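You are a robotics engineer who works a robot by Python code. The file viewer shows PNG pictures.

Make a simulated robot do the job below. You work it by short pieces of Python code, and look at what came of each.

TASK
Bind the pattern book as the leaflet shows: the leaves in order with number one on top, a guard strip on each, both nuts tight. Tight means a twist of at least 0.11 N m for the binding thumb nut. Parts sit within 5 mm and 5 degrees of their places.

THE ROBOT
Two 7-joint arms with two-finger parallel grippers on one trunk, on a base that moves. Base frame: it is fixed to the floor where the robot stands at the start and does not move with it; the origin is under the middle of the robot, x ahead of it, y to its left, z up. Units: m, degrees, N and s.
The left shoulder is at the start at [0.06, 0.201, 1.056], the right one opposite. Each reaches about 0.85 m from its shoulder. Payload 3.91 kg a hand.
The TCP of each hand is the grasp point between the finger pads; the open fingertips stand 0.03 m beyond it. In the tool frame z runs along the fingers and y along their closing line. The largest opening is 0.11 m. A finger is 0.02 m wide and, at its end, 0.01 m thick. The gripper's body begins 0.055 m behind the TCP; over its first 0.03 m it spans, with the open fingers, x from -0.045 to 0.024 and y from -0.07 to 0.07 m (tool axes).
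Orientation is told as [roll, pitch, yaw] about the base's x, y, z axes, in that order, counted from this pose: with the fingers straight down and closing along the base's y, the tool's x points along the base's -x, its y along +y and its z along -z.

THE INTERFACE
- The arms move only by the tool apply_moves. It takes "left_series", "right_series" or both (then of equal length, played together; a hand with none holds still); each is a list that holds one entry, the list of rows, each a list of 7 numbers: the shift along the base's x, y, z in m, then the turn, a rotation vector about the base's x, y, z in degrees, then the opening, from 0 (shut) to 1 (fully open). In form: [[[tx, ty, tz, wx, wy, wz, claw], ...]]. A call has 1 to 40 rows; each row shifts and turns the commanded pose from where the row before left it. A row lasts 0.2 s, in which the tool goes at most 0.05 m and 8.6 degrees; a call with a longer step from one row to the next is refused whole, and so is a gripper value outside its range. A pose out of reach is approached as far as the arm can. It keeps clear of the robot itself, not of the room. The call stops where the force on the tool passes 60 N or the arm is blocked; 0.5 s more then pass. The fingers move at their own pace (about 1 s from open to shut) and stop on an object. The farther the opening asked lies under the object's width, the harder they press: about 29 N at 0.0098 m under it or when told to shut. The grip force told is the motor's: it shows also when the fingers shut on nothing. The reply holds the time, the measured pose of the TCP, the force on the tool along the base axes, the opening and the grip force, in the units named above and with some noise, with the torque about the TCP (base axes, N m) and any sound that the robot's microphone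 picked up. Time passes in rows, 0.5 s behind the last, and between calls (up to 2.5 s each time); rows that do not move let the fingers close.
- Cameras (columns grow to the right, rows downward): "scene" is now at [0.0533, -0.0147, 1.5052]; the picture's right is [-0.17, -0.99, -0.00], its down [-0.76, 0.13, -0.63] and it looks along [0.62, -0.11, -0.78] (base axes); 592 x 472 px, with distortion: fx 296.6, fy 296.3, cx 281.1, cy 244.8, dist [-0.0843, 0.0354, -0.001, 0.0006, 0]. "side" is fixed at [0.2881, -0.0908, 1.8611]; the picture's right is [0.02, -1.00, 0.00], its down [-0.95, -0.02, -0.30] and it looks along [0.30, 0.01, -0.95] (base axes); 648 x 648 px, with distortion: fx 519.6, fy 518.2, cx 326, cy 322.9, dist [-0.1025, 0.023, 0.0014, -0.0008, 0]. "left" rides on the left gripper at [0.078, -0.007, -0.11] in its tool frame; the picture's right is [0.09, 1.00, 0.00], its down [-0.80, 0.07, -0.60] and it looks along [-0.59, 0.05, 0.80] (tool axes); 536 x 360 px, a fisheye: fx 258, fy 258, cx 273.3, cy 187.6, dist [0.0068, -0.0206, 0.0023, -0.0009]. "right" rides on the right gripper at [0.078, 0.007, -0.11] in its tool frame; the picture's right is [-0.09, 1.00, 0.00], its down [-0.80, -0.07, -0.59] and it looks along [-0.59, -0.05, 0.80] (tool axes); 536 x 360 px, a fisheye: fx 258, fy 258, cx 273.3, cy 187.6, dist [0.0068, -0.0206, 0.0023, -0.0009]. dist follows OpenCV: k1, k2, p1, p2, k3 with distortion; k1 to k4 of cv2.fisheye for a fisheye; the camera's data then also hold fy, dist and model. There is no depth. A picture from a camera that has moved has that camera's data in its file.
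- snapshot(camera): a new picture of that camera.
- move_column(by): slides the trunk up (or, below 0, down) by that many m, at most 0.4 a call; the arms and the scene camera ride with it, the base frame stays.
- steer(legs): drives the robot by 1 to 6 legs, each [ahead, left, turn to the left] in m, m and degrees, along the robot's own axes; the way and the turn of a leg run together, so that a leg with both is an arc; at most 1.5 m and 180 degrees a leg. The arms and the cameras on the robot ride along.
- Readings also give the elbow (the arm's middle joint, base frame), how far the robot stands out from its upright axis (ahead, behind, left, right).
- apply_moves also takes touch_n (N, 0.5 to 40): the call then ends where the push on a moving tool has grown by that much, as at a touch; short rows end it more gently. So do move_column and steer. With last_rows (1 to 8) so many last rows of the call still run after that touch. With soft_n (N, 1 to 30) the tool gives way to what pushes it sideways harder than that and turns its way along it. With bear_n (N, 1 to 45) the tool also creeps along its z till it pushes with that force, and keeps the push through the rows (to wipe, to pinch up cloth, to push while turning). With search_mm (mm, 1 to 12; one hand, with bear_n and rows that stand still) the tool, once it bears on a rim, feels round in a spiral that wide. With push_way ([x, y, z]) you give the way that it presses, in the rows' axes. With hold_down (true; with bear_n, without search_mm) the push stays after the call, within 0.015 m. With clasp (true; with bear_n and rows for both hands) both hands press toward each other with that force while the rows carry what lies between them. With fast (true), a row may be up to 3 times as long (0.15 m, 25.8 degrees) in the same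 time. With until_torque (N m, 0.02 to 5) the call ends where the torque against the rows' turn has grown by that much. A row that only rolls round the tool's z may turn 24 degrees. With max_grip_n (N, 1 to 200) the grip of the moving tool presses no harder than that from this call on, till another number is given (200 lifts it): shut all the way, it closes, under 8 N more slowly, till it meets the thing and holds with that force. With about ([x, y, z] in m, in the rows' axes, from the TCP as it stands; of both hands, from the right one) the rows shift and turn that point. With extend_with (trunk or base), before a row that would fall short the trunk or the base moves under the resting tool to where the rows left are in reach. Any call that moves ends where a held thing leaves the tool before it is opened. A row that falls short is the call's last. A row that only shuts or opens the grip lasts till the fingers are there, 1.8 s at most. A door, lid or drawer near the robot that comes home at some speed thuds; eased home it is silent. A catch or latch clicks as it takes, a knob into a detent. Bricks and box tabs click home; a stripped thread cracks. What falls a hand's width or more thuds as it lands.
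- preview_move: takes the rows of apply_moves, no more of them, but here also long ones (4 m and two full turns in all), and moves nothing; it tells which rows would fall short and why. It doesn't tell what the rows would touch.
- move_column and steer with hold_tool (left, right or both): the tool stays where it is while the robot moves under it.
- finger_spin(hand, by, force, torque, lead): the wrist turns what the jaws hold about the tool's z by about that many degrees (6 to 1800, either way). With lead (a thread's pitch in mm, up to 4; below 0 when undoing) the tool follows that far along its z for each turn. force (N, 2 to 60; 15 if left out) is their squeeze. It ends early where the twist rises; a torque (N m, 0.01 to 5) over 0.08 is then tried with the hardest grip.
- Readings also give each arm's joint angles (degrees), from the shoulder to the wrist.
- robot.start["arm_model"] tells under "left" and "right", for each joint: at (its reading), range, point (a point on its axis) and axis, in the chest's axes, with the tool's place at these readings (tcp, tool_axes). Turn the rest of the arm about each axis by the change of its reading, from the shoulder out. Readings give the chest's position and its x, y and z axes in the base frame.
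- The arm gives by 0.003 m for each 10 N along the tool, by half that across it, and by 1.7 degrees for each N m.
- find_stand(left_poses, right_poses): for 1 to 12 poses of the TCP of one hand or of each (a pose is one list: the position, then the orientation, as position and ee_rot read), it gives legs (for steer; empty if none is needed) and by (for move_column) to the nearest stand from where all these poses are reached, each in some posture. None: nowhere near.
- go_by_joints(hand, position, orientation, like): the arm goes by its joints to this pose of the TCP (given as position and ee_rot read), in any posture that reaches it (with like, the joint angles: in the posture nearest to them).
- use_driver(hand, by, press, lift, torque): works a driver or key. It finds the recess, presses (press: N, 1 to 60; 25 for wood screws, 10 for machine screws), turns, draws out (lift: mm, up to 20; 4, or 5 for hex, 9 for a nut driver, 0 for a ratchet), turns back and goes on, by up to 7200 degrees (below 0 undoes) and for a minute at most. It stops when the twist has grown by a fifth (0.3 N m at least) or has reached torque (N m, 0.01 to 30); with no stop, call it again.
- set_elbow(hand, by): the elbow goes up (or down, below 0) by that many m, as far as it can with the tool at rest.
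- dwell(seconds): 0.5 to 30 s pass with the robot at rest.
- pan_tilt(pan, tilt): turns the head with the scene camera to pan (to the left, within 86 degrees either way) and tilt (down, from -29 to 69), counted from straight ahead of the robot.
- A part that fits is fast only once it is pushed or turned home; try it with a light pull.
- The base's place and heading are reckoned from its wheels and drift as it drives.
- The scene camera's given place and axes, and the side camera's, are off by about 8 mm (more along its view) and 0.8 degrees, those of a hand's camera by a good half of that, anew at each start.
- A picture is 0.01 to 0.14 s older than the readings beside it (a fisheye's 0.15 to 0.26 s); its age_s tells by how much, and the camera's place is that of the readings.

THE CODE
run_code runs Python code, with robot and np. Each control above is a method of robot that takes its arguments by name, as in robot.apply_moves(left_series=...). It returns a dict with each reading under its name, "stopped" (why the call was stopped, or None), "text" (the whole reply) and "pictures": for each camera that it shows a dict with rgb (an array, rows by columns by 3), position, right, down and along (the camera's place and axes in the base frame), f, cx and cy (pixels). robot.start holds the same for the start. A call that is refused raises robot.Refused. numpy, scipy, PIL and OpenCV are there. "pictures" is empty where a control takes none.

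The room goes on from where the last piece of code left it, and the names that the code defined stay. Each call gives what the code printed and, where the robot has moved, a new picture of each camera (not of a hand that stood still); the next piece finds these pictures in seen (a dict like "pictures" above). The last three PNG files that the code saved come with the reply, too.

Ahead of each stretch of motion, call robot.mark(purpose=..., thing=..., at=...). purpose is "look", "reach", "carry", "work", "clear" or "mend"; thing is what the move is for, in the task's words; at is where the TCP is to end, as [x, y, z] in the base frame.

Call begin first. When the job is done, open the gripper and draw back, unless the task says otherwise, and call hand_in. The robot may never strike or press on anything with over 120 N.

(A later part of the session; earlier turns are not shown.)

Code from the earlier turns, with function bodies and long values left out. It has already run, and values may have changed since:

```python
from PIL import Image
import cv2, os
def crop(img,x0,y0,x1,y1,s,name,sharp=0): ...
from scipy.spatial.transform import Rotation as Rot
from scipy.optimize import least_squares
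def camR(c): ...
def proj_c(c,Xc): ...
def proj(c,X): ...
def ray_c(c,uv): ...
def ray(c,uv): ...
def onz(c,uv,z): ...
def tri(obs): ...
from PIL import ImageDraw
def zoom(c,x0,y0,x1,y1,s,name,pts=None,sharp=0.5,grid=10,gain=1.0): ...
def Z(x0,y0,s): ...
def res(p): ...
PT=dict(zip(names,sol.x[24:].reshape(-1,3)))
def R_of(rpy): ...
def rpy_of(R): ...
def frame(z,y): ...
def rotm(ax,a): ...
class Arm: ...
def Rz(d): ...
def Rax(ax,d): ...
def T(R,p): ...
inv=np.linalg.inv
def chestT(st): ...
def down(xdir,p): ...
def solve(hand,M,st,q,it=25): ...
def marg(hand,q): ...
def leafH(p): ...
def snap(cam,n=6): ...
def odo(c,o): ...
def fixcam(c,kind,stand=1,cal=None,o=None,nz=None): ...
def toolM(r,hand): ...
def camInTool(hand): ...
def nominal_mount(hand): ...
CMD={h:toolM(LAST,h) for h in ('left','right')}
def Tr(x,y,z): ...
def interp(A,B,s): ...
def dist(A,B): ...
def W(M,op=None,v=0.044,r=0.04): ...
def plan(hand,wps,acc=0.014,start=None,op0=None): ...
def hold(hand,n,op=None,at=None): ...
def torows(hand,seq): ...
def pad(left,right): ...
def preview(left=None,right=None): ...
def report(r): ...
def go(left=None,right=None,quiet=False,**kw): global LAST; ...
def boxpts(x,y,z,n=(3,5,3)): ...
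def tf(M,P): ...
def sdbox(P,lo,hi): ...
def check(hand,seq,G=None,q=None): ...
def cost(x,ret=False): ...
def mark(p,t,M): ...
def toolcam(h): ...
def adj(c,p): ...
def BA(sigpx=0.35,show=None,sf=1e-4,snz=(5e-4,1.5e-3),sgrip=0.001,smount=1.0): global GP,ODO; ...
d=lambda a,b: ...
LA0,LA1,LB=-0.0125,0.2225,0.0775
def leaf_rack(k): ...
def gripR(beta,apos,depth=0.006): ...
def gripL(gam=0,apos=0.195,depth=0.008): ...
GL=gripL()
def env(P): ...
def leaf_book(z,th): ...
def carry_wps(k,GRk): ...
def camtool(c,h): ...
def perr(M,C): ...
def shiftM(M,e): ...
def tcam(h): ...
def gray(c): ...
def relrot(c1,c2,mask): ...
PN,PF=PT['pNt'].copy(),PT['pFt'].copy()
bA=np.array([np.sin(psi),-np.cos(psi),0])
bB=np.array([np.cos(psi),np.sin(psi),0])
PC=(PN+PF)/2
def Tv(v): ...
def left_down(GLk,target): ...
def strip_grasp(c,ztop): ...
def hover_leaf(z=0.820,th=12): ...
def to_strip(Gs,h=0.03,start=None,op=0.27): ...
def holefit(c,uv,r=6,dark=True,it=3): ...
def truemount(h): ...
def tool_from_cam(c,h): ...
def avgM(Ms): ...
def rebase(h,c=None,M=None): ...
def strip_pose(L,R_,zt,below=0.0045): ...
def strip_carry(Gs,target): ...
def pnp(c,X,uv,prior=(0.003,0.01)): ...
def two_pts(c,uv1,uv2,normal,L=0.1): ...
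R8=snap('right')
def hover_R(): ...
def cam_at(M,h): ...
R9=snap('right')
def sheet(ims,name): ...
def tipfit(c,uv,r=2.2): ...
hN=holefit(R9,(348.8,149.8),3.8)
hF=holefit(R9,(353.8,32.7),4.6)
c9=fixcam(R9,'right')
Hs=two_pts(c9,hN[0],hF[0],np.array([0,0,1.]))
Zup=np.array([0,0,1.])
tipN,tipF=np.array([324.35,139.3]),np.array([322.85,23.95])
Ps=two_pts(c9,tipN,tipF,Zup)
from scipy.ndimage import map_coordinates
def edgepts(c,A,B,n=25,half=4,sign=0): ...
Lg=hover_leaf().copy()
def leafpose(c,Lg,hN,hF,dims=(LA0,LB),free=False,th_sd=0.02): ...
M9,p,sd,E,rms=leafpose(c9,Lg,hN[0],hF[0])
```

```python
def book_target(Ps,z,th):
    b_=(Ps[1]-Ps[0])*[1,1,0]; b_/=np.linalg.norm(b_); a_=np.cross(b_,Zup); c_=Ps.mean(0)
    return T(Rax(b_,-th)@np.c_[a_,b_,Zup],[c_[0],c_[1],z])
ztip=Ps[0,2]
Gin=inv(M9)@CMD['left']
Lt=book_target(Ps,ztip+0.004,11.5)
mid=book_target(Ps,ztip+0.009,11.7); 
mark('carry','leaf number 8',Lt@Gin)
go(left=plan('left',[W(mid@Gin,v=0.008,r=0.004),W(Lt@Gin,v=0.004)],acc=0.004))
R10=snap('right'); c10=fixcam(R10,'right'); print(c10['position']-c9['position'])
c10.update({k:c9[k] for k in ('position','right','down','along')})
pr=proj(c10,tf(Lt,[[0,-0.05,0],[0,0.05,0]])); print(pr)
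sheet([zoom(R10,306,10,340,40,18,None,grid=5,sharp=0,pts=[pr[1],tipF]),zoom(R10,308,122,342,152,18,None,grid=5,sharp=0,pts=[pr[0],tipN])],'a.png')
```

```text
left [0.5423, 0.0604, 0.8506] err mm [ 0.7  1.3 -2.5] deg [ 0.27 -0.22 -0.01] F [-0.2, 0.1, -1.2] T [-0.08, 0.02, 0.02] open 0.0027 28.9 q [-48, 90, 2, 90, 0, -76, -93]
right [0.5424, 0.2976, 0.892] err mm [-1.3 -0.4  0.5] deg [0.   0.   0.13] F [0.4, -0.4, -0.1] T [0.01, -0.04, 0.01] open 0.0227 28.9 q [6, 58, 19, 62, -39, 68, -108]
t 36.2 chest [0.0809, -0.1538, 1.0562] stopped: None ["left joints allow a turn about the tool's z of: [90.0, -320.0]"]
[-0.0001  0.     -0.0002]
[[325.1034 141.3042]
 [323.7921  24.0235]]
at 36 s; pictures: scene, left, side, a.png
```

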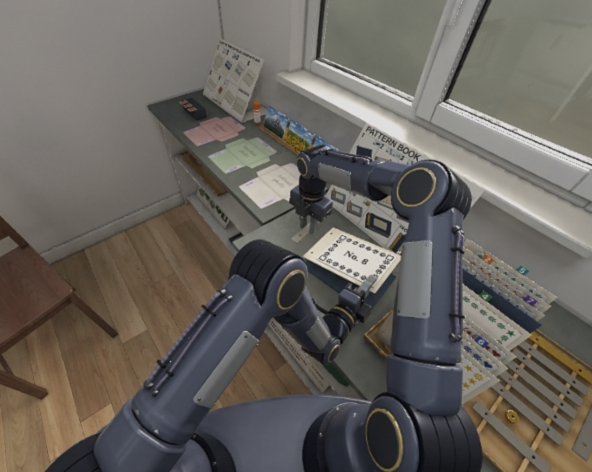

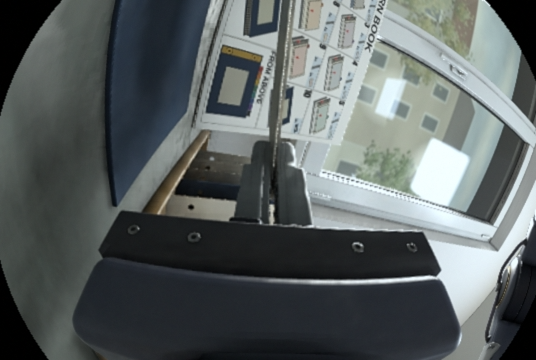

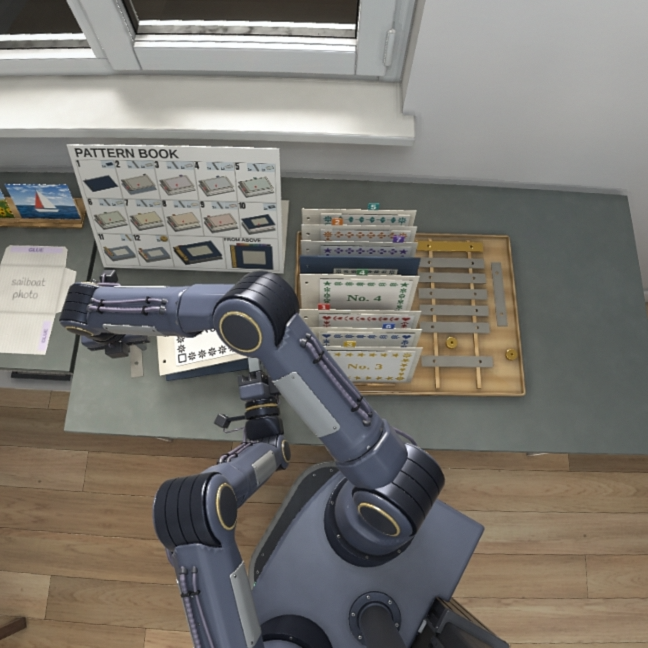

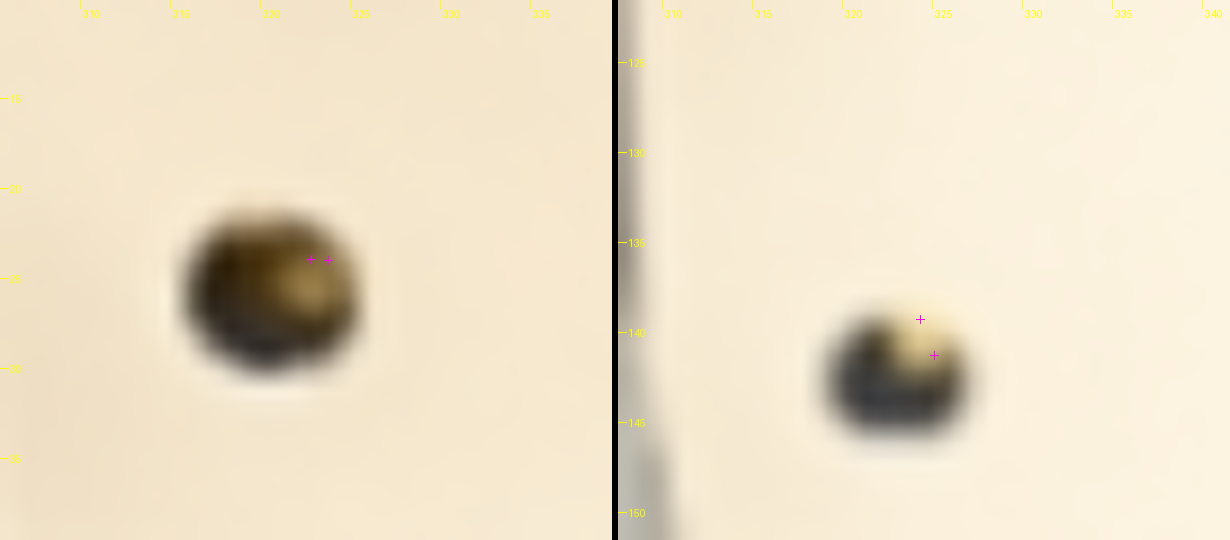

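```python
def ecc_shift(c1,c2,box):
    x0,y0,x1,y1=box; g1=c1['f32'].mean(2)[y0:y1,x0:x1].astype(np.float32); g2=c2['f32'].mean(2).astype(np.float32)
    w=np.array([[1,0,x0],[0,1,y0]],np.float32)
    cc,w=cv2.findTransformECC(g1,g2,w,cv2.MOTION_TRANSLATION,(3,60,1e-5),None,1); return np.round(w[:,2]-[x0,y0],2),round(cc,3)
for box in ((30,40,90,110),(95,95,135,135),(130,185,210,208),(20,200,100,300),(250,35,275,60),(295,132,335,152)):
    try: print(box,ecc_shift(R9,R10,box))
    except Exception as ex: print(box,'fail')
hN2=holefit(R10,(323,142.4),3.8); hF2=holefit(R10,(320.6,25.8),4.6); print(hN2,hF2)
Lg=Lt.copy(); Lg[:3,3]=two_pts(c10,hN2[0],hF2[0],Zup).mean(0)
M10,p,sd,E,rms=leafpose(c10,Lg,hN2[0],hF2[0]); print(tf(M10,[[0,-0.05,0],[0,0.05,0]]),Ps,np.degrees(np.arcsin(M10[2,:2])),p[6:],rms)
zoom(c10,0,0,536,220,2,'a.png',pts=np.concatenate(E),grid=0)
```

```text
(30, 40, 90, 110) (array([0.08, 0.5 ]), 0.999)
(95, 95, 135, 135) (array([0.22, 0.61]), 0.999)
(130, 185, 210, 208) (array([0.1 , 0.08]), 0.999)
(20, 200, 100, 300) (array([0.03, 0.24]), 0.999)
(250, 35, 275, 60) (array([ 0.07, -0.  ]), 0.999)
(295, 132, 335, 152) fail
(array([323.0465, 142.5225]), np.float64(3.739237298891793), np.float64(0.07924744496007878)) (array([320.6497,  25.8844]), np.float64(4.854579242129745), np.float64(0.06073309077665473))
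[[0.5271 0.2527 0.8129]
 [0.6253 0.2713 0.8132]] [[0.5288 0.2514 0.8096]
 [0.6272 0.2693 0.8096]] [11.3426  0.1443] [-0.0007  0.0008] 0.9747154592507523
at 36 s; pictures: a.png
```

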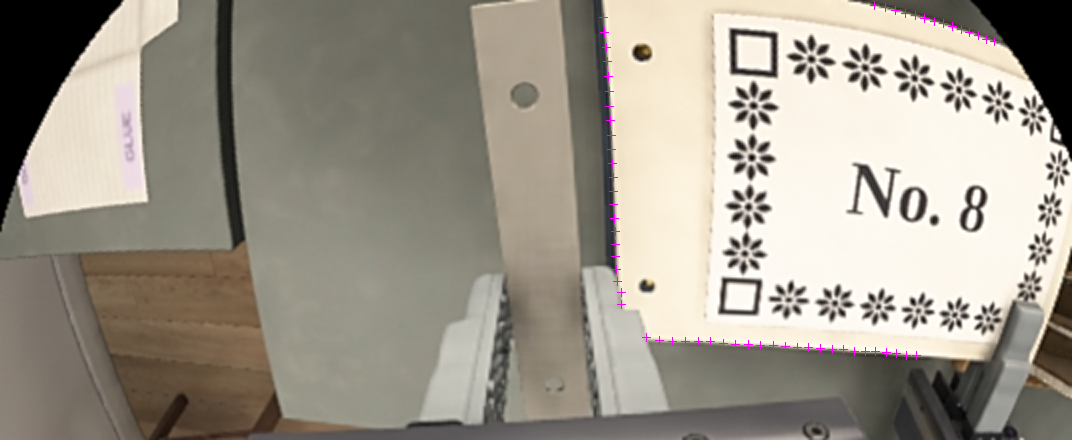

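```python
Ps2=Ps-bB*0.0006
Gin=inv(M10)@CMD['left']
Lt=book_target(Ps2,ztip+0.002,11.5)
print(perr(Lt@Gin,CMD['left']))
go(left=[(interp(CMD['left'],Lt@Gin,0.5),0),(Lt@Gin,0),(Lt@Gin,0),(Lt@Gin,0)])
def relook(cref,Lt,name='a.png',r=(3.8,4.6),dims=(LA0,LB)):
    c=snap('right'); c=dict(cref,f32=c['f32'],rgb=c['rgb'])
    pr=proj(c,tf(Lt,[[0,-0.05,0],[0,0.05,0]]))
    hN=holefit(c,pr[0],r[0]); hF=holefit(c,pr[1],r[1])
    Lg=Lt.copy(); Lg[:3,3]=two_pts(c,hN[0],hF[0],Zup).mean(0)
    M,p,sd,E,rms=leafpose(c,Lg,hN[0],hF[0],dims)
    sh=[ecc_shift(cref,c,b)[0] for b in ((30,40,90,110),(95,95,135,135))]
    print('holes',tf(M,[[0,-0.05,0],[0,0.05,0]]).round(4).tolist(),'tilt',np.degrees(np.arcsin(M[2,:2])).round(2),'rms',round(rms,2),'bg shift',sh,'r',round(hN[1],2),round(hF[1],2))
    sheet([zoom(c,pr[1][0]-15,pr[1][1]-15,pr[1][0]+16,pr[1][1]+16,16,None,grid=5,sharp=0,pts=[hF[0]]),zoom(c,pr[0][0]-15,pr[0][1]-15,pr[0][0]+16,pr[0][1]+16,16,None,grid=5,sharp=0,pts=[hN[0]])],name)
    return M,c
M11,c11=relook(c9,Lt); print(Ps2)
```

```text
[-0.0801 -1.4683 -0.7106 -0.1811  0.1131 -0.3914]
left [0.5416, 0.0581, 0.8516] err mm [ 0.1  0.5 -0.8] deg [ 0.29 -0.07 -0.18] F [0.4, 0.0, 0.2] T [-0.01, 0.02, 0.01] open 0.0027 28.9 q [-48, 90, 2, 91, -1, -76, -93]
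right [0.5424, 0.2975, 0.892] err mm [-1.3 -0.5  0.5] deg [0.   0.   0.13] F [0.2, -0.3, 0.0] T [0.01, 0.02, 0.02] open 0.0227 28.9 q [6, 58, 19, 62, -39, 68, -108]
t 37.1 chest [0.0809, -0.1538, 1.0562] stopped: None ['left_mean force: [-0.02, 0.13, 0.14]', 'right_mean force: [0.19, -0.09, -0.22]', "left joints allow a turn about the tool's z of: [90.0, -320.0]"]
holes [[0.529, 0.2523, 0.8136], [0.6274, 0.2701, 0.8126]] tilt [11.63 -0.59] rms 0.63 bg shift [array([0.06, 0.52]), array([0.19, 0.65])] r 3.7 4.85
[[0.5282 0.2512 0.8096]
 [0.6266 0.2692 0.8096]]
at 37 s; pictures: scene, side, a.png
```

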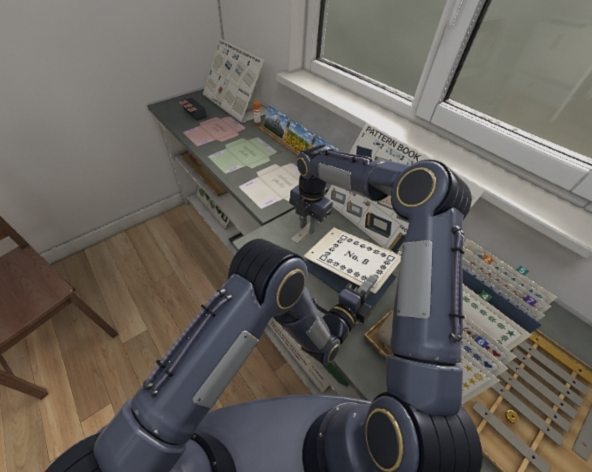

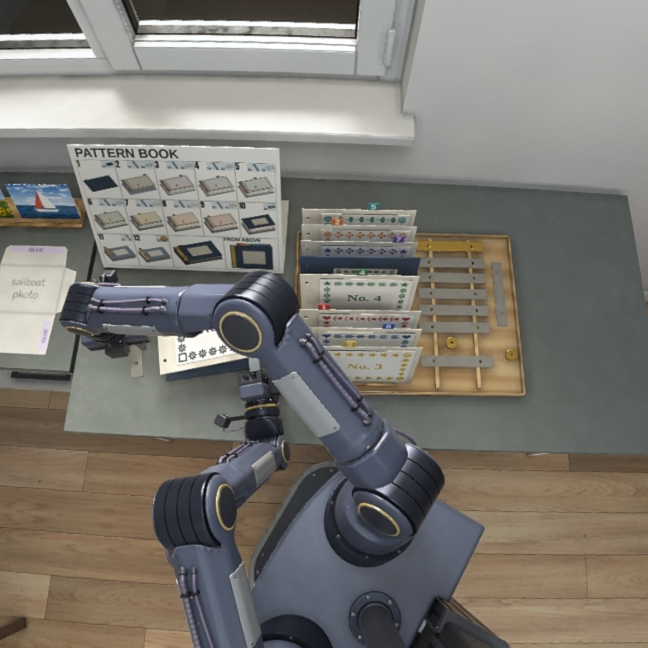

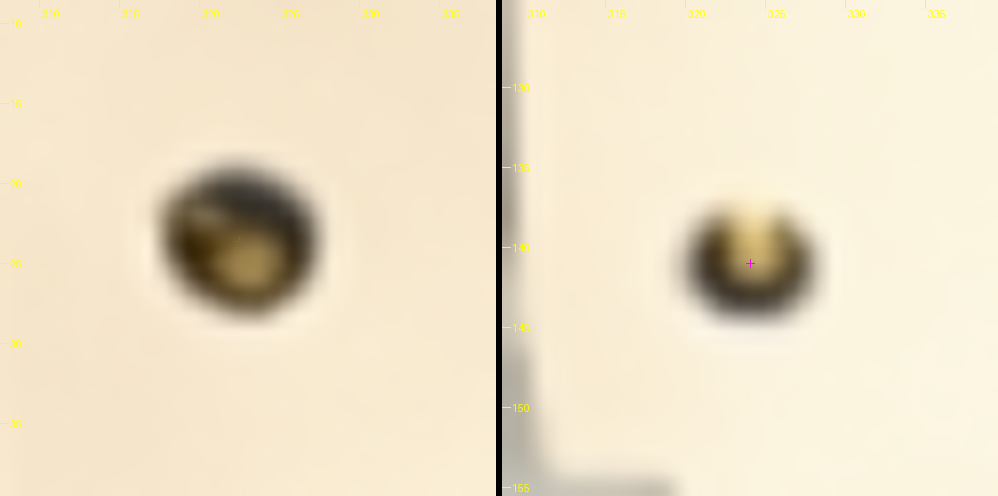

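```python
Gin=inv(M11)@CMD['left']
L1_=book_target(Ps2,ztip+0.001,11.6); Lt=book_target(Ps2,ztip-0.009,11.8)
sL=[(L1_@Gin,0)]+[(interp(L1_,Lt,s)@Gin,0) for s in (0.2,0.45,0.7,0.9,1,1,1)]
print(sL[-1][0][:3,3])
go(left=sL)
M12,c12=relook(c9,Lt)
```

```text
[0.5407 0.0566 0.8397]
left [0.5396, 0.0558, 0.8402] err mm [-1.1 -0.8  0.5] deg [ 0.27 -0.07 -0.25] F [0.2, 0.2, 0.1] T [-0.01, 0.01, 0.03] open 0.0027 29.5 q [-48, 92, 1, 90, -1, -77, -93]
right [0.5424, 0.2976, 0.892] err mm [-1.3 -0.4  0.5] deg [0.   0.   0.13] F [0.2, 0.5, -0.1] T [0.04, 0.01, 0.03] open 0.0227 29.5 q [6, 58, 19, 62, -39, 68, -108]
t 38.8 chest [0.0809, -0.1538, 1.0562] stopped: None ['left_mean force: [0.19, -0.36, 0.13]', 'right_mean force: [0.0, 0.03, -0.57]', "left joints allow a turn about the tool's z of: [80.0, -320.0]"]
holes [[0.5273, 0.2501, 0.8025], [0.6257, 0.268, 0.8035]] tilt [11.48  0.56] rms 0.56 bg shift [array([0.03, 0.52]), array([0.2 , 0.65])] r 3.84 4.66
at 39 s; pictures: scene, left, side, a.png
```

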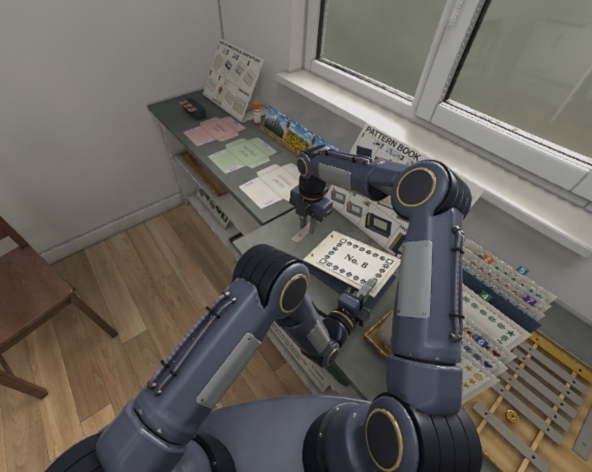

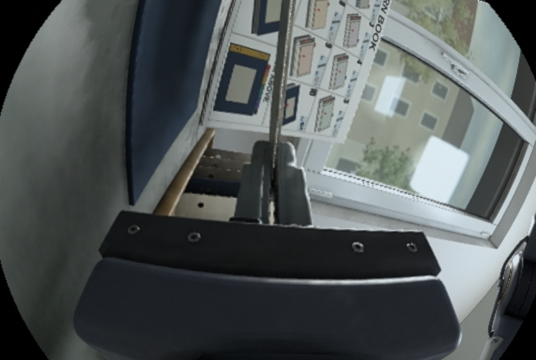

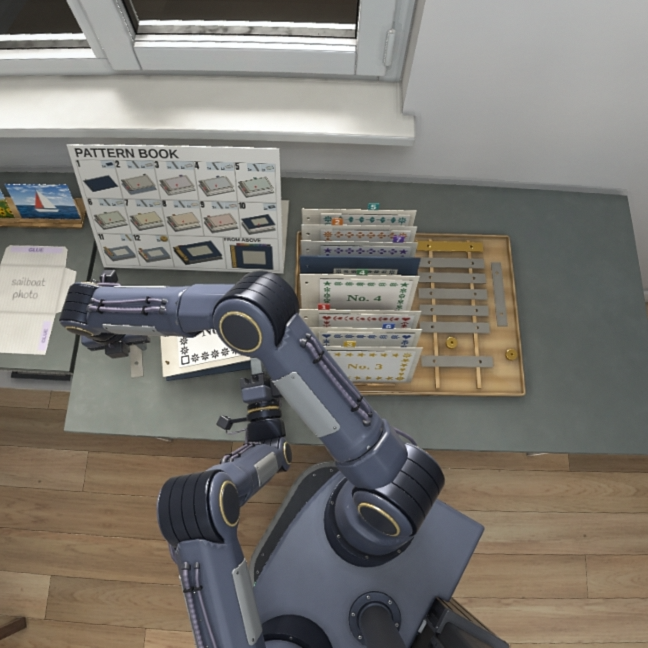

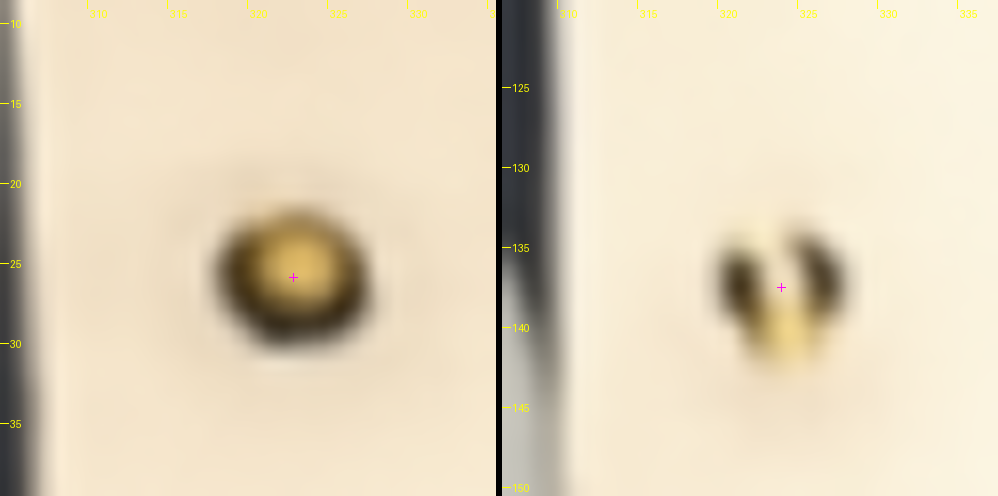

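```python
mark('clear','leaf number 8',CMD['left'])
go(left=[(CMD['left'],o) for o in (0.08,0.2,0.35,0.5,0.65,0.8,0.92,0.92)])
R13=snap('right');L13=snap('left')
zoom(R13,280,0,536,230,4,'a.png',grid=20); zoom(L13,60,0,420,235,3,'b.png',grid=20,gain=1.4)
```

```text
left [0.54, 0.0559, 0.8397] err mm [-0.7 -0.7 -0. ] deg [ 0.27 -0.07 -0.35] F [0.6, -0.5, -0.2] T [0.02, 0.02, -0.01] open 0.1013 0.4 q [-48, 92, 1, 89, -1, -77, -93]
right [0.5424, 0.2975, 0.892] err mm [-1.3 -0.5  0.5] deg [0.   0.   0.13] F [0.3, 0.0, -0.6] T [0.03, 0.01, 0.03] open 0.0227 28.7 q [6, 58, 19, 62, -39, 68, -108]
t 42.4 chest [0.0809, -0.1538, 1.0562] stopped: None ['left_mean force: [0.01, 0.09, -0.33]', 'right_mean force: [-0.06, -0.03, -0.01]', "left joints allow a turn about the tool's z of: [80.0, -320.0]"]
at 42 s; pictures: scene, left, side, a.png, b.png
```

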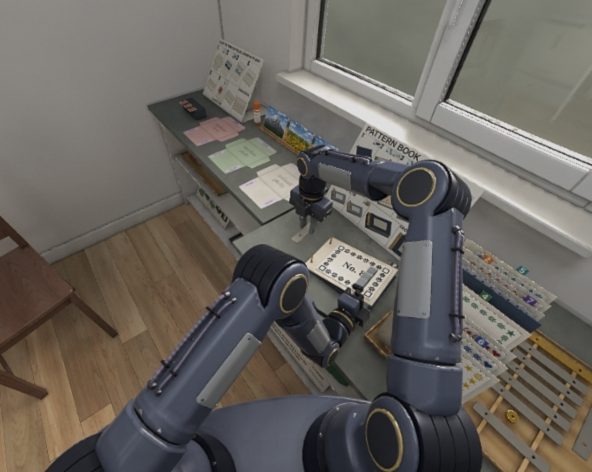

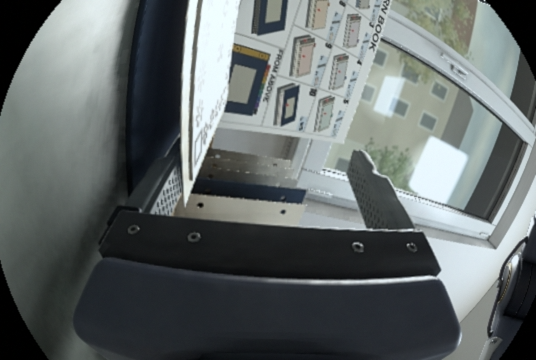

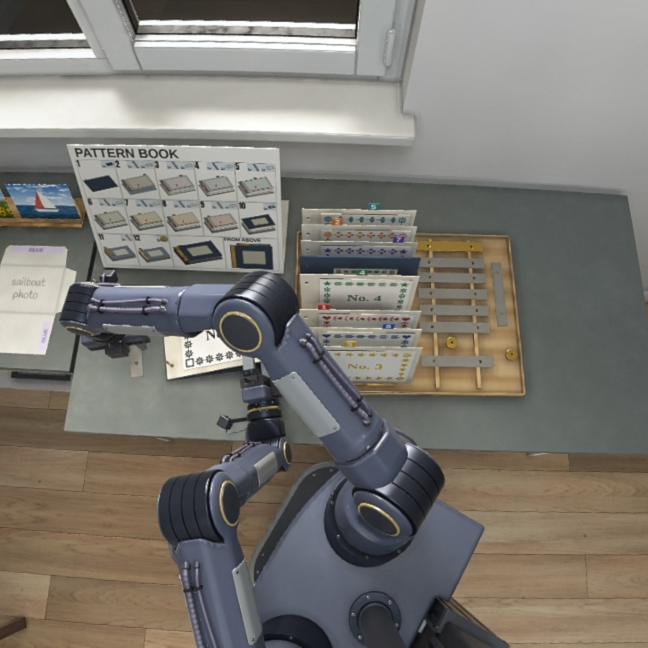

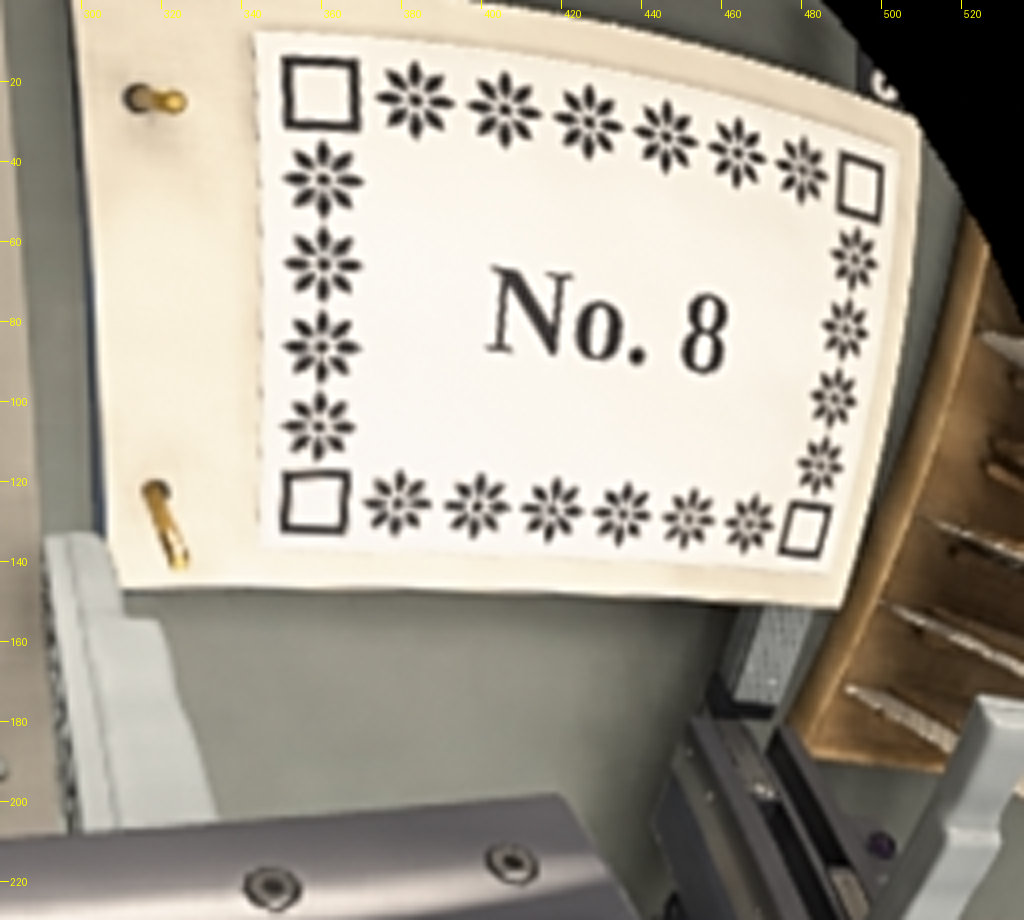

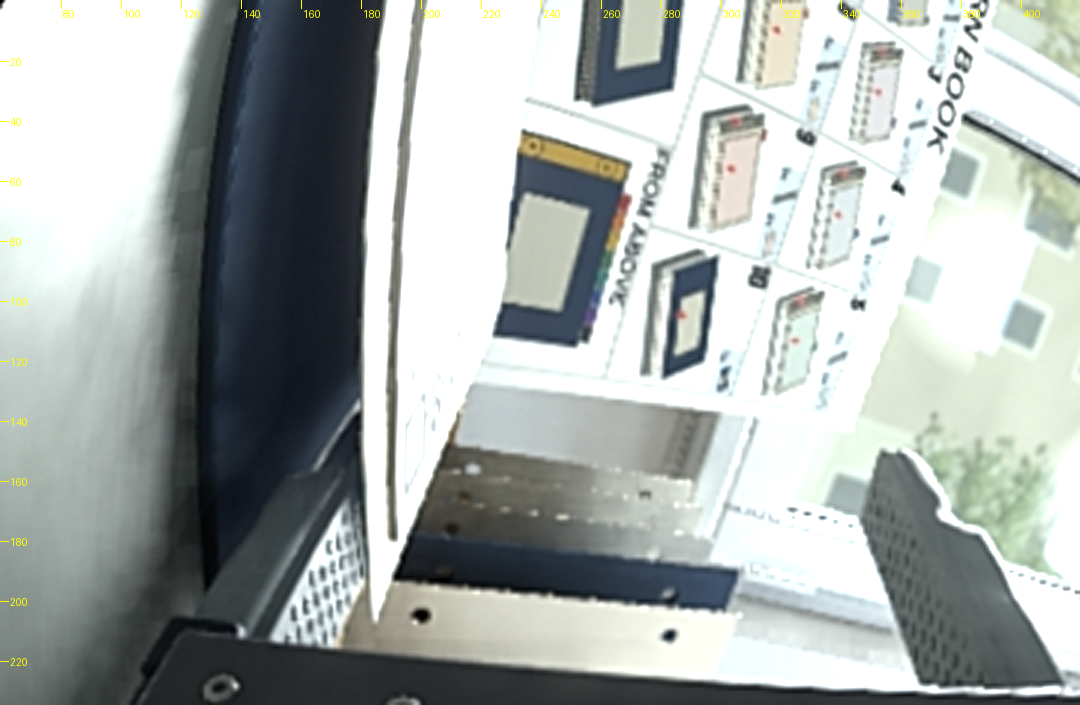

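```python
outL=CMD['left']@Tr(0,0,-0.055)
sL=plan('left',[W(outL,0.92,v=0.02)],acc=0.01)+hold('left',1,0.92,at=outL)
p_=preview(left=sL)
if 'every row' in p_['text']:
    mark('clear','leaf number 8',outL)
    go(left=sL)
    R14=snap('right')
    zoom(R14,280,0,536,230,4,'a.png',grid=20)
    sheet([zoom(R14,306,10,332,36,18,None,grid=5,sharp=0),zoom(R14,308,116,336,146,18,None,grid=5,sharp=0)],'b.png')
```

```text
every row is in reach
left [0.4863, 0.0457, 0.8394] err mm [-0.3 -0.8  0.5] deg [ 0.27 -0.07 -0.35] F [-1.3, 0.0, -0.2] T [0.03, 0.01, 0.02] open 0.1012 0.1 q [-48, 91, 1, 101, -1, -87, -93]
right [0.5424, 0.2975, 0.892] err mm [-1.3 -0.5  0.5] deg [0.   0.   0.13] F [-0.1, -0.2, 0.6] T [0.01, 0.0, -0.03] open 0.0227 29.0 q [6, 58, 19, 62, -39, 69, -108]
t 43.8 chest [0.0808, -0.1538, 1.0562] stopped: None ["left joints allow a turn about the tool's z of: [80.0, -320.0]"]
at 44 s; pictures: scene, left, side, a.png, b.png
```

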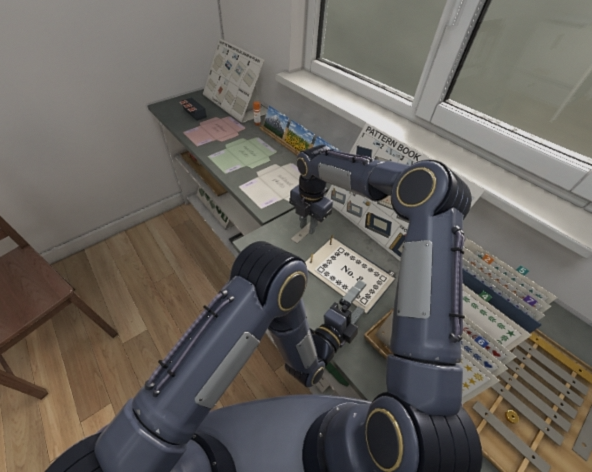

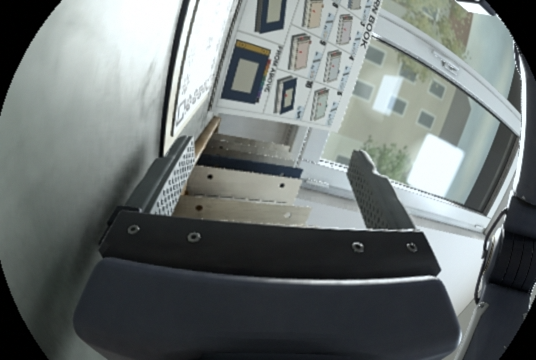

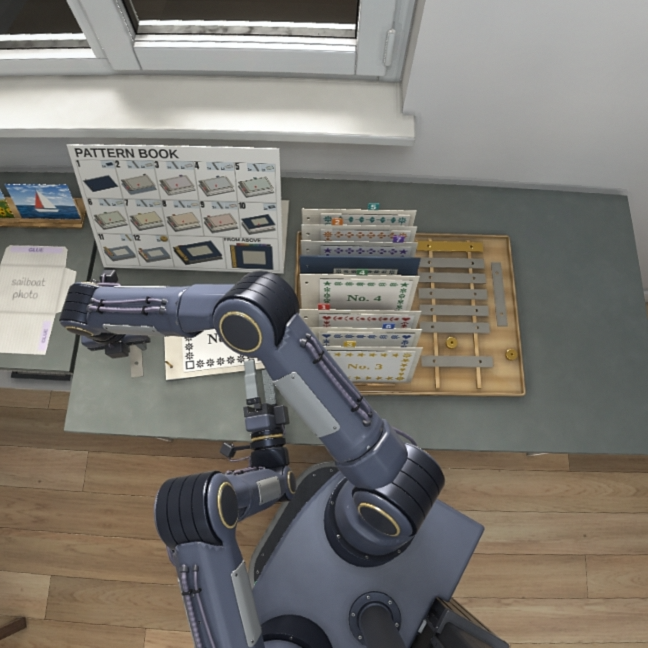

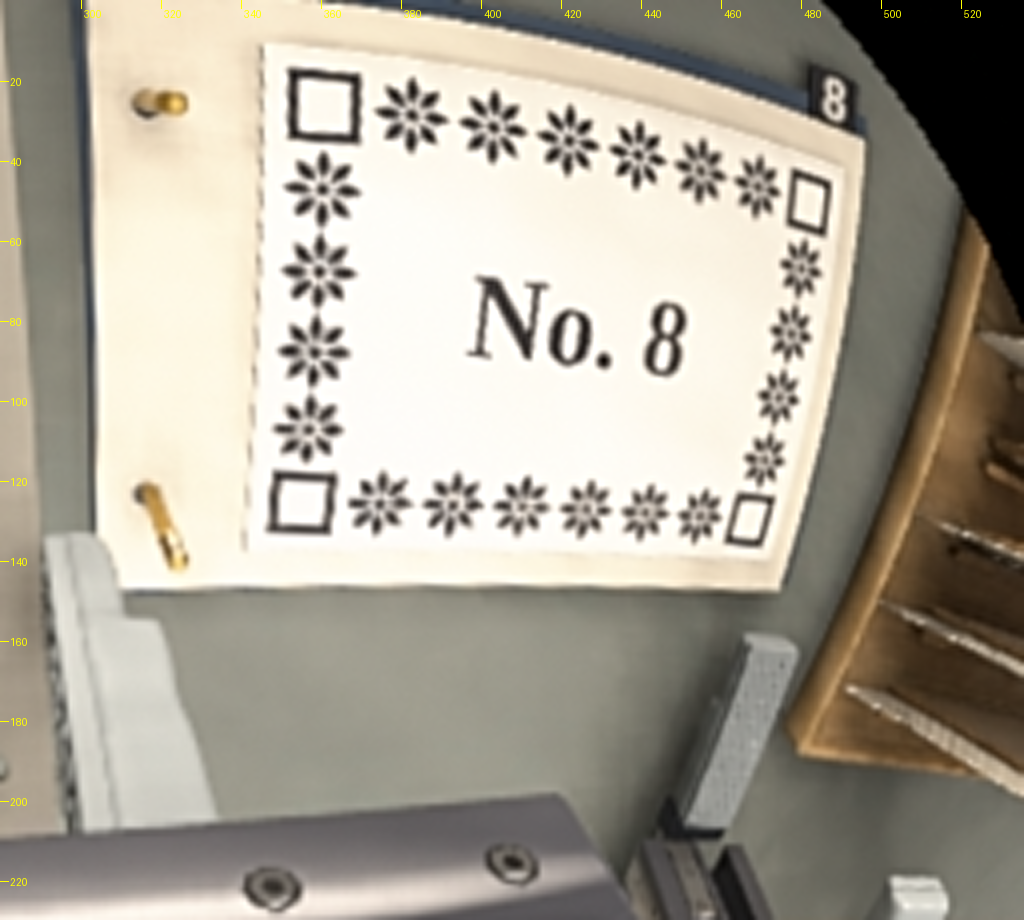

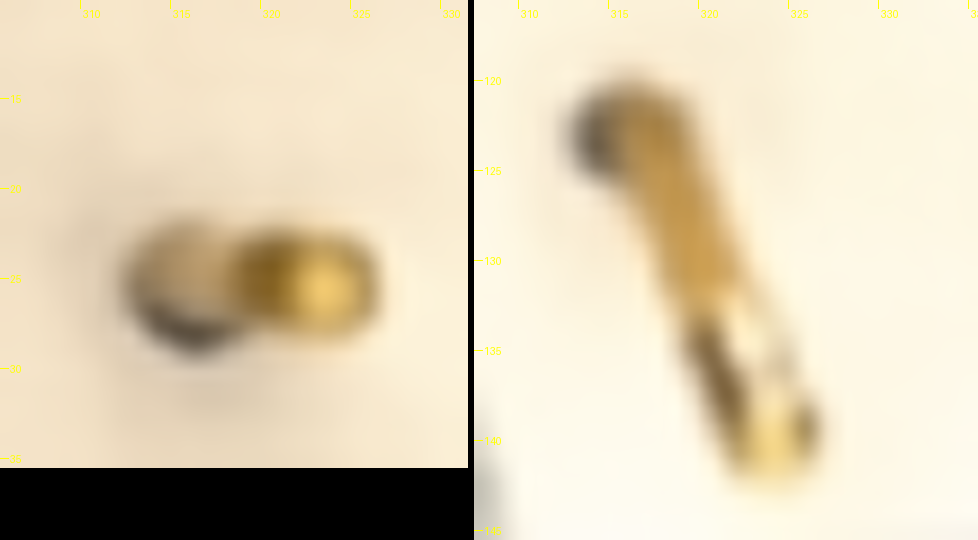

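```python
c14=dict(c9,f32=R14['f32'],rgb=R14['rgb'])
print([ecc_shift(c9,c14,b)[0] for b in ((30,40,90,110),(95,95,135,135))])
tN,tF=(324.2,140.0),(323.5,25.5)
P14=two_pts(c14,tN,tF,Zup); print(P14)
Bk=book_target(P14,0.7675,0)
def rectify(c,M,ar,br,res=0.0002,name=None,gain=1):
    A,B=np.meshgrid(np.arange(*ar,res),np.arange(br[1],br[0],-res)); uv=proj(c,tf(M,np.c_[A.ravel(),B.ravel(),0*A.ravel()])).astype(np.float32)
    im=cv2.remap(c['f32'],uv[:,0].reshape(A.shape),uv[:,1].reshape(A.shape),cv2.INTER_CUBIC); I=Image.fromarray(np.clip(im*gain,0,255).astype(np.uint8)); return I
def outline(I,ar,br,res=0.0002):
    D=ImageDraw.Draw(I); f=lambda a_,b_:((a_-ar[0])/res,(br[1]-b_)/res)
    D.rectangle([f(-0.013,LB),f(0.222,-LB)],outline=(255,0,255))
    for s in (-1,1): D.ellipse([f(-0.0035,s*0.05+0.0035),f(0.0035,s*0.05-0.0035)],outline=(255,0,255))
    return I
ar,br=(-0.025,0.24),(-0.09,0.1)
outline(rectify(c14,Bk,ar,br),ar,br).save('a.png')
for A,B in (([0.0,-LB,0],[0.2,-LB,0]),([0.06,LB,0],[0.19,LB,0]),([-0.013,-0.06,0],[-0.013,0.07,0])):
    e=edgepts(c14,*tf(Bk,[A,B]),n=6,half=7); print(tf(inv(Bk),onz(c14,e,0.7675))[:,:2].T*1000)
```

```text
[array([0.05, 0.46]), array([0.19, 0.62])]
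[[0.5276 0.251  0.8085]
 [0.626  0.2684 0.8085]]
[[  0.053   40.2791  80.4475 120.933  161.2105 201.909 ]
 [-78.475  -79.9283 -80.0759 -81.5388 -81.7453 -83.1622]]
[[ 85.6235 111.4113 137.1274 162.7531 188.3281]
 [ 75.496   74.9841  74.4313  73.8221  73.3012]]
[[-14.7754 -14.1586 -13.5397 -13.3801 -12.3023 -11.8167]
 [-59.9375 -33.9756  -7.9967  17.9962  44.0199  70.0582]]
at 44 s; pictures: a.png
```

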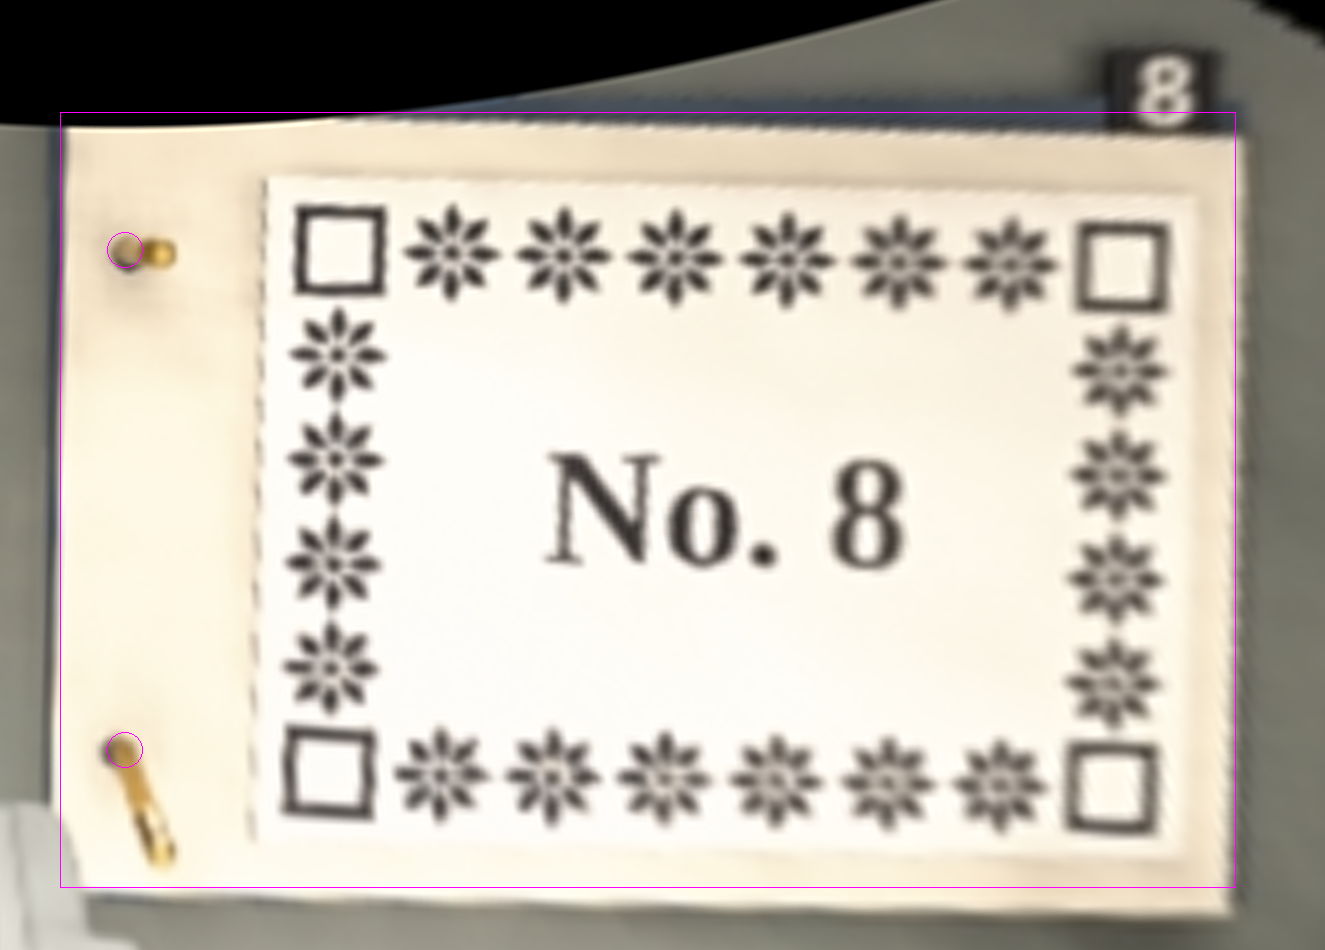

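```python
tc=tcam('right')
hF_=holefit(R14,(261.5,47.8),6.5); print(hF_)
SH=two_pts(tc,(276.85,192.0),hF_[0],np.array([0,0,1.])); print(SH)   # near, far hole in the tool frame
def strip_target(Ps,SH,ztop):
    """tool pose (fingers straight down) that puts the strip's holes on the posts' axes"""
    b_=(Ps[1]-Ps[0])*[1,1,0]; M=down(b_/np.linalg.norm(b_),[0,0,0]); d=M[:3,:3]@(SH[1]-SH[0])
    M=T(Rz(np.degrees(np.arctan2(b_[1],b_[0])-np.arctan2(d[1],d[0]))),[0,0,0])@M
    M[:3,3]=np.r_[Ps.mean(0)[:2],ztop]-M[:3,:3]@SH.mean(0); return M
def as_cmd(h,Mtarget,Mnow): return Mtarget@inv(Mnow)@CMD[h]
P14=onz(c14,[tN,tF],0.8093); print(P14,np.linalg.norm(P14[0]-P14[1]))
Mnow=tool_from_cam(c14,'right'); print(perr(Mnow,CMD['right']))
Tg=strip_target(P14,SH,0.8093+0.0075); print(Tg)
mark('carry','guard strip',Tg)
sR=plan('right',[W(Tr(0,0,0.012)@Tg,v=0.025,r=0.01),W(Tg,v=0.008)],acc=0.008); go(right=sR+[sR[-1]])
R15=snap('right')
sheet([zoom(R15,246,32,278,64,16,None,grid=5,sharp=0),zoom(R15,261,176,293,208,16,None,grid=5,sharp=0)],'a.png')
```

```text
(array([261.8664,  47.0663]), np.float64(6.970953131110038), np.float64(0.09291207281157536))
[[-0.0334  0.0004  0.0254]
 [ 0.0666 -0.0001  0.0254]]
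[[0.528  0.2513 0.8093]
 [0.626  0.2686 0.8093]] 0.09959735479133634
[-0.5141  0.6694  1.53    0.1224  0.0334  0.1069]
[[ 0.9856  0.1689  0.      0.5606]
 [ 0.1689 -0.9856  0.      0.2572]
 [ 0.      0.     -1.      0.8422]
 [ 0.      0.      0.      1.    ]]
left [0.4866, 0.0456, 0.8395] err mm [ 0.  -0.9  0.6] deg [ 0.2  -0.28 -0.21] F [0.9, 0.6, 0.3] T [0.01, 0.02, -0.01] open 0.1012 0.0 q [-48, 91, 1, 100, -1, -87, -93]
right [0.5583, 0.255, 0.8413] err mm [-2.3 -2.2 -0.9] deg [0.08 0.12 0.18] F [-0.8, 0.3, -0.3] T [0.03, -0.03, 0.01] open 0.0227 29.1 q [12, 57, 17, 71, -41, 59, -107]
t 45.6 chest [0.0809, -0.1539, 1.0562] stopped: None ["right joints allow a turn about the tool's z of: [320.0, -70.0]"]
at 46 s; pictures: scene, right, side, a.png
```

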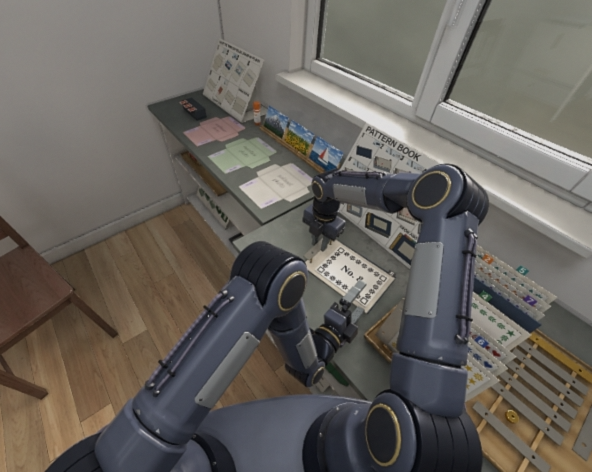

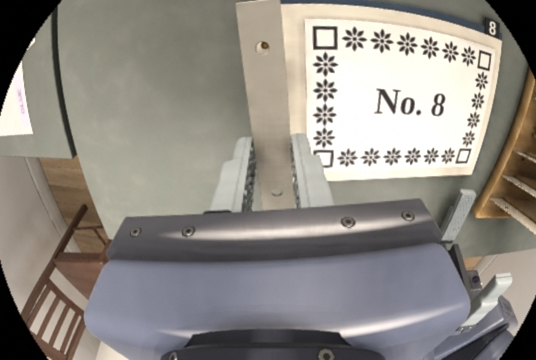

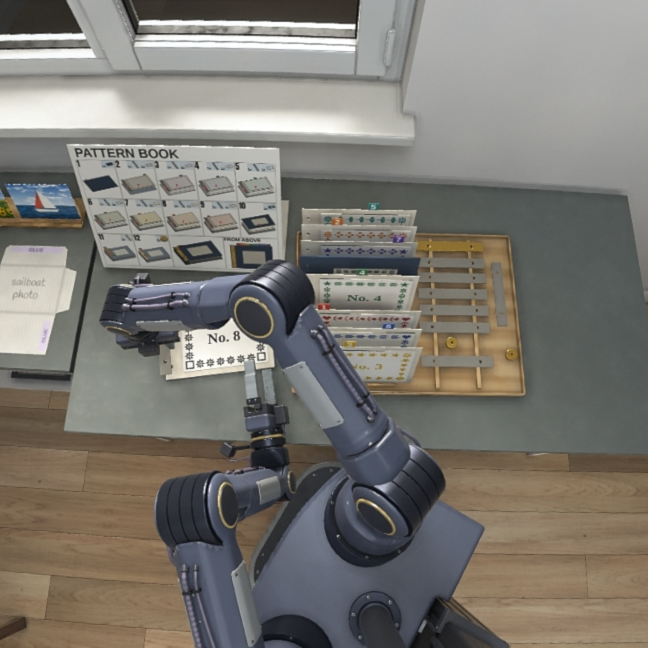

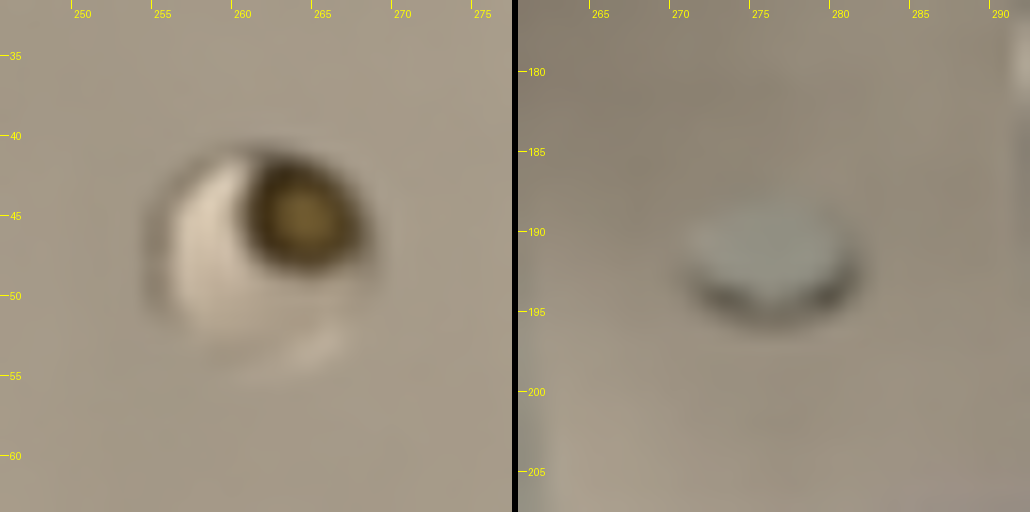

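```python
def track_plane(cref,cnew,M,ar=(0.034,0.2),br=(-0.06,0.06),maxrow=196,step=0.0012,sig=(2.0,0.8)):
    """pose of cnew so that the flat print on plane M looks as in cref"""
    A,B=np.meshgrid(np.arange(*ar,step),np.arange(*br,step)); X=tf(M,np.c_[A.ravel(),B.ravel(),0*A.ravel()])
    def vis(c):
        uv=proj(c,X); return (uv[:,1]>4)&(uv[:,1]<maxrow)&(np.hypot(uv[:,0]-273,uv[:,1]-187)<272)&~((uv[:,0]<338)&(uv[:,0]>205)&(uv[:,1]>126))&~((uv[:,0]<296)&(uv[:,0]>228))
    X=X[vis(cref)&vis(cnew)]; c=cnew; p=np.zeros(8)
    for sg_ in sig:
        hp=lambda c_,k:(lambda g:cv2.GaussianBlur(g,(0,0),sg_*k)/cv2.GaussianBlur(g,(0,0),10*k))(c_['f32'].min(2).astype(np.float32)+20)
        k=np.linalg.norm(cref['position']-X.mean(0))/np.linalg.norm(cnew['position']-X.mean(0))
        g1=hp(cref,1);g2=hp(cnew,k); uv=proj(cref,X); I1=map_coordinates(g1,uv.T[::-1],order=1)
        def f(p):
            uv=proj(adj(cnew,p[:6]),X); I2=map_coordinates(g2,uv.T[::-1],order=1,mode='nearest')
            return np.r_[((I2-1)*(1+p[6]*30)+p[7]*10-(I1-1))/0.05,p[:6]/np.array([.003,.003,.003,.004,.004,.004])*3]
        s=least_squares(f,p,x_scale=1e-3,diff_step=None,loss='soft_l1',max_nfev=25); p=s.x
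    return adj(cnew,p[:6]),p,np.sqrt(np.mean(s.fun**2)),len(X)
Bk=book_target(P14,0.7692,0)
c15,p,rms,n=track_plane(c14,fixcam(R15,'right'),Bk); print(p[:3]*1000,np.degrees(p[3:6]),rms,n)
M15=tool_from_cam(c15,'right'); print('posts in tool',tf(inv(M15),P14),'holes',SH); print('pred tip px',proj(c15,P14))
v=ray(tc,(264.6,45.1))[0]; print(tc['position']+v*(tf(inv(M15),P14)[1,2]-tc['position'][2])/v[2])
```

```text
[-1.3463 -1.721  -1.686 ] [ 0.01   -0.0022  0.0477] 0.3758958353628276 13381
posts in tool [[-0.0326  0.0011  0.0333]
 [ 0.067   0.0008  0.0331]] holes [[-0.0334  0.0004  0.0254]
 [ 0.0666 -0.0001  0.0254]]
pred tip px [[277.5763 184.5713]
 [263.9894  45.0841]]
[0.0669 0.0012 0.0331]
at 46 s; pictures: none, as the robot has not moved
```

```python
Pm=P14+np.array([0.00003,-0.0002,0])
T1=as_cmd('right',strip_target(Pm,SH,0.8093+0.004),M15); T2=as_cmd('right',strip_target(Pm,SH,0.7665+0.002+0.0046),M15)
print(perr(T1,CMD['right']))
sR=[(T1,0)]+plan('right',[W(T1@Tr(0,0,0.008),v=0.004,r=0),W(T2,v=0.012)],acc=0.005,start=T1)+[(T2,0)]
go(right=sR)
R16=snap('right')
c16,p,rms,n=track_plane(c14,fixcam(R16,'right'),Bk); M16=tool_from_cam(c16,'right'); print(rms,'posts in tool',tf(inv(M16),P14),M16[:3,3])
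zoom(R16,200,0,400,225,4,'a.png')
```

```text
[ 0.6155 -0.7892 -3.887  -0.1089 -0.1722 -0.1431]
left [0.4866, 0.0456, 0.8395] err mm [ 0.  -0.9  0.6] deg [ 0.2  -0.28 -0.21] F [-0.6, -0.9, -0.3] T [-0.03, 0.0, 0.02] open 0.1012 0.1 q [-48, 91, 1, 100, -1, -87, -93]
right [0.5572, 0.2559, 0.7989] err mm [-4.  -0.6  0.8] deg [0.21 0.19 0.32] F [0.7, -0.5, -0.5] T [0.01, 0.01, 0.01] open 0.0227 29.5 q [12, 62, 16, 70, -43, 55, -107]
t 47.5 chest [0.0809, -0.1539, 1.0562] stopped: None ["right joints allow a turn about the tool's z of: [310.0, -70.0]"]
0.5821423834536069 posts in tool [[-0.0332  0.0006 -0.0089]
 [ 0.0664  0.0001 -0.0091]] [0.5606 0.2575 0.8004]
at 48 s; pictures: scene, right, side, a.png
```

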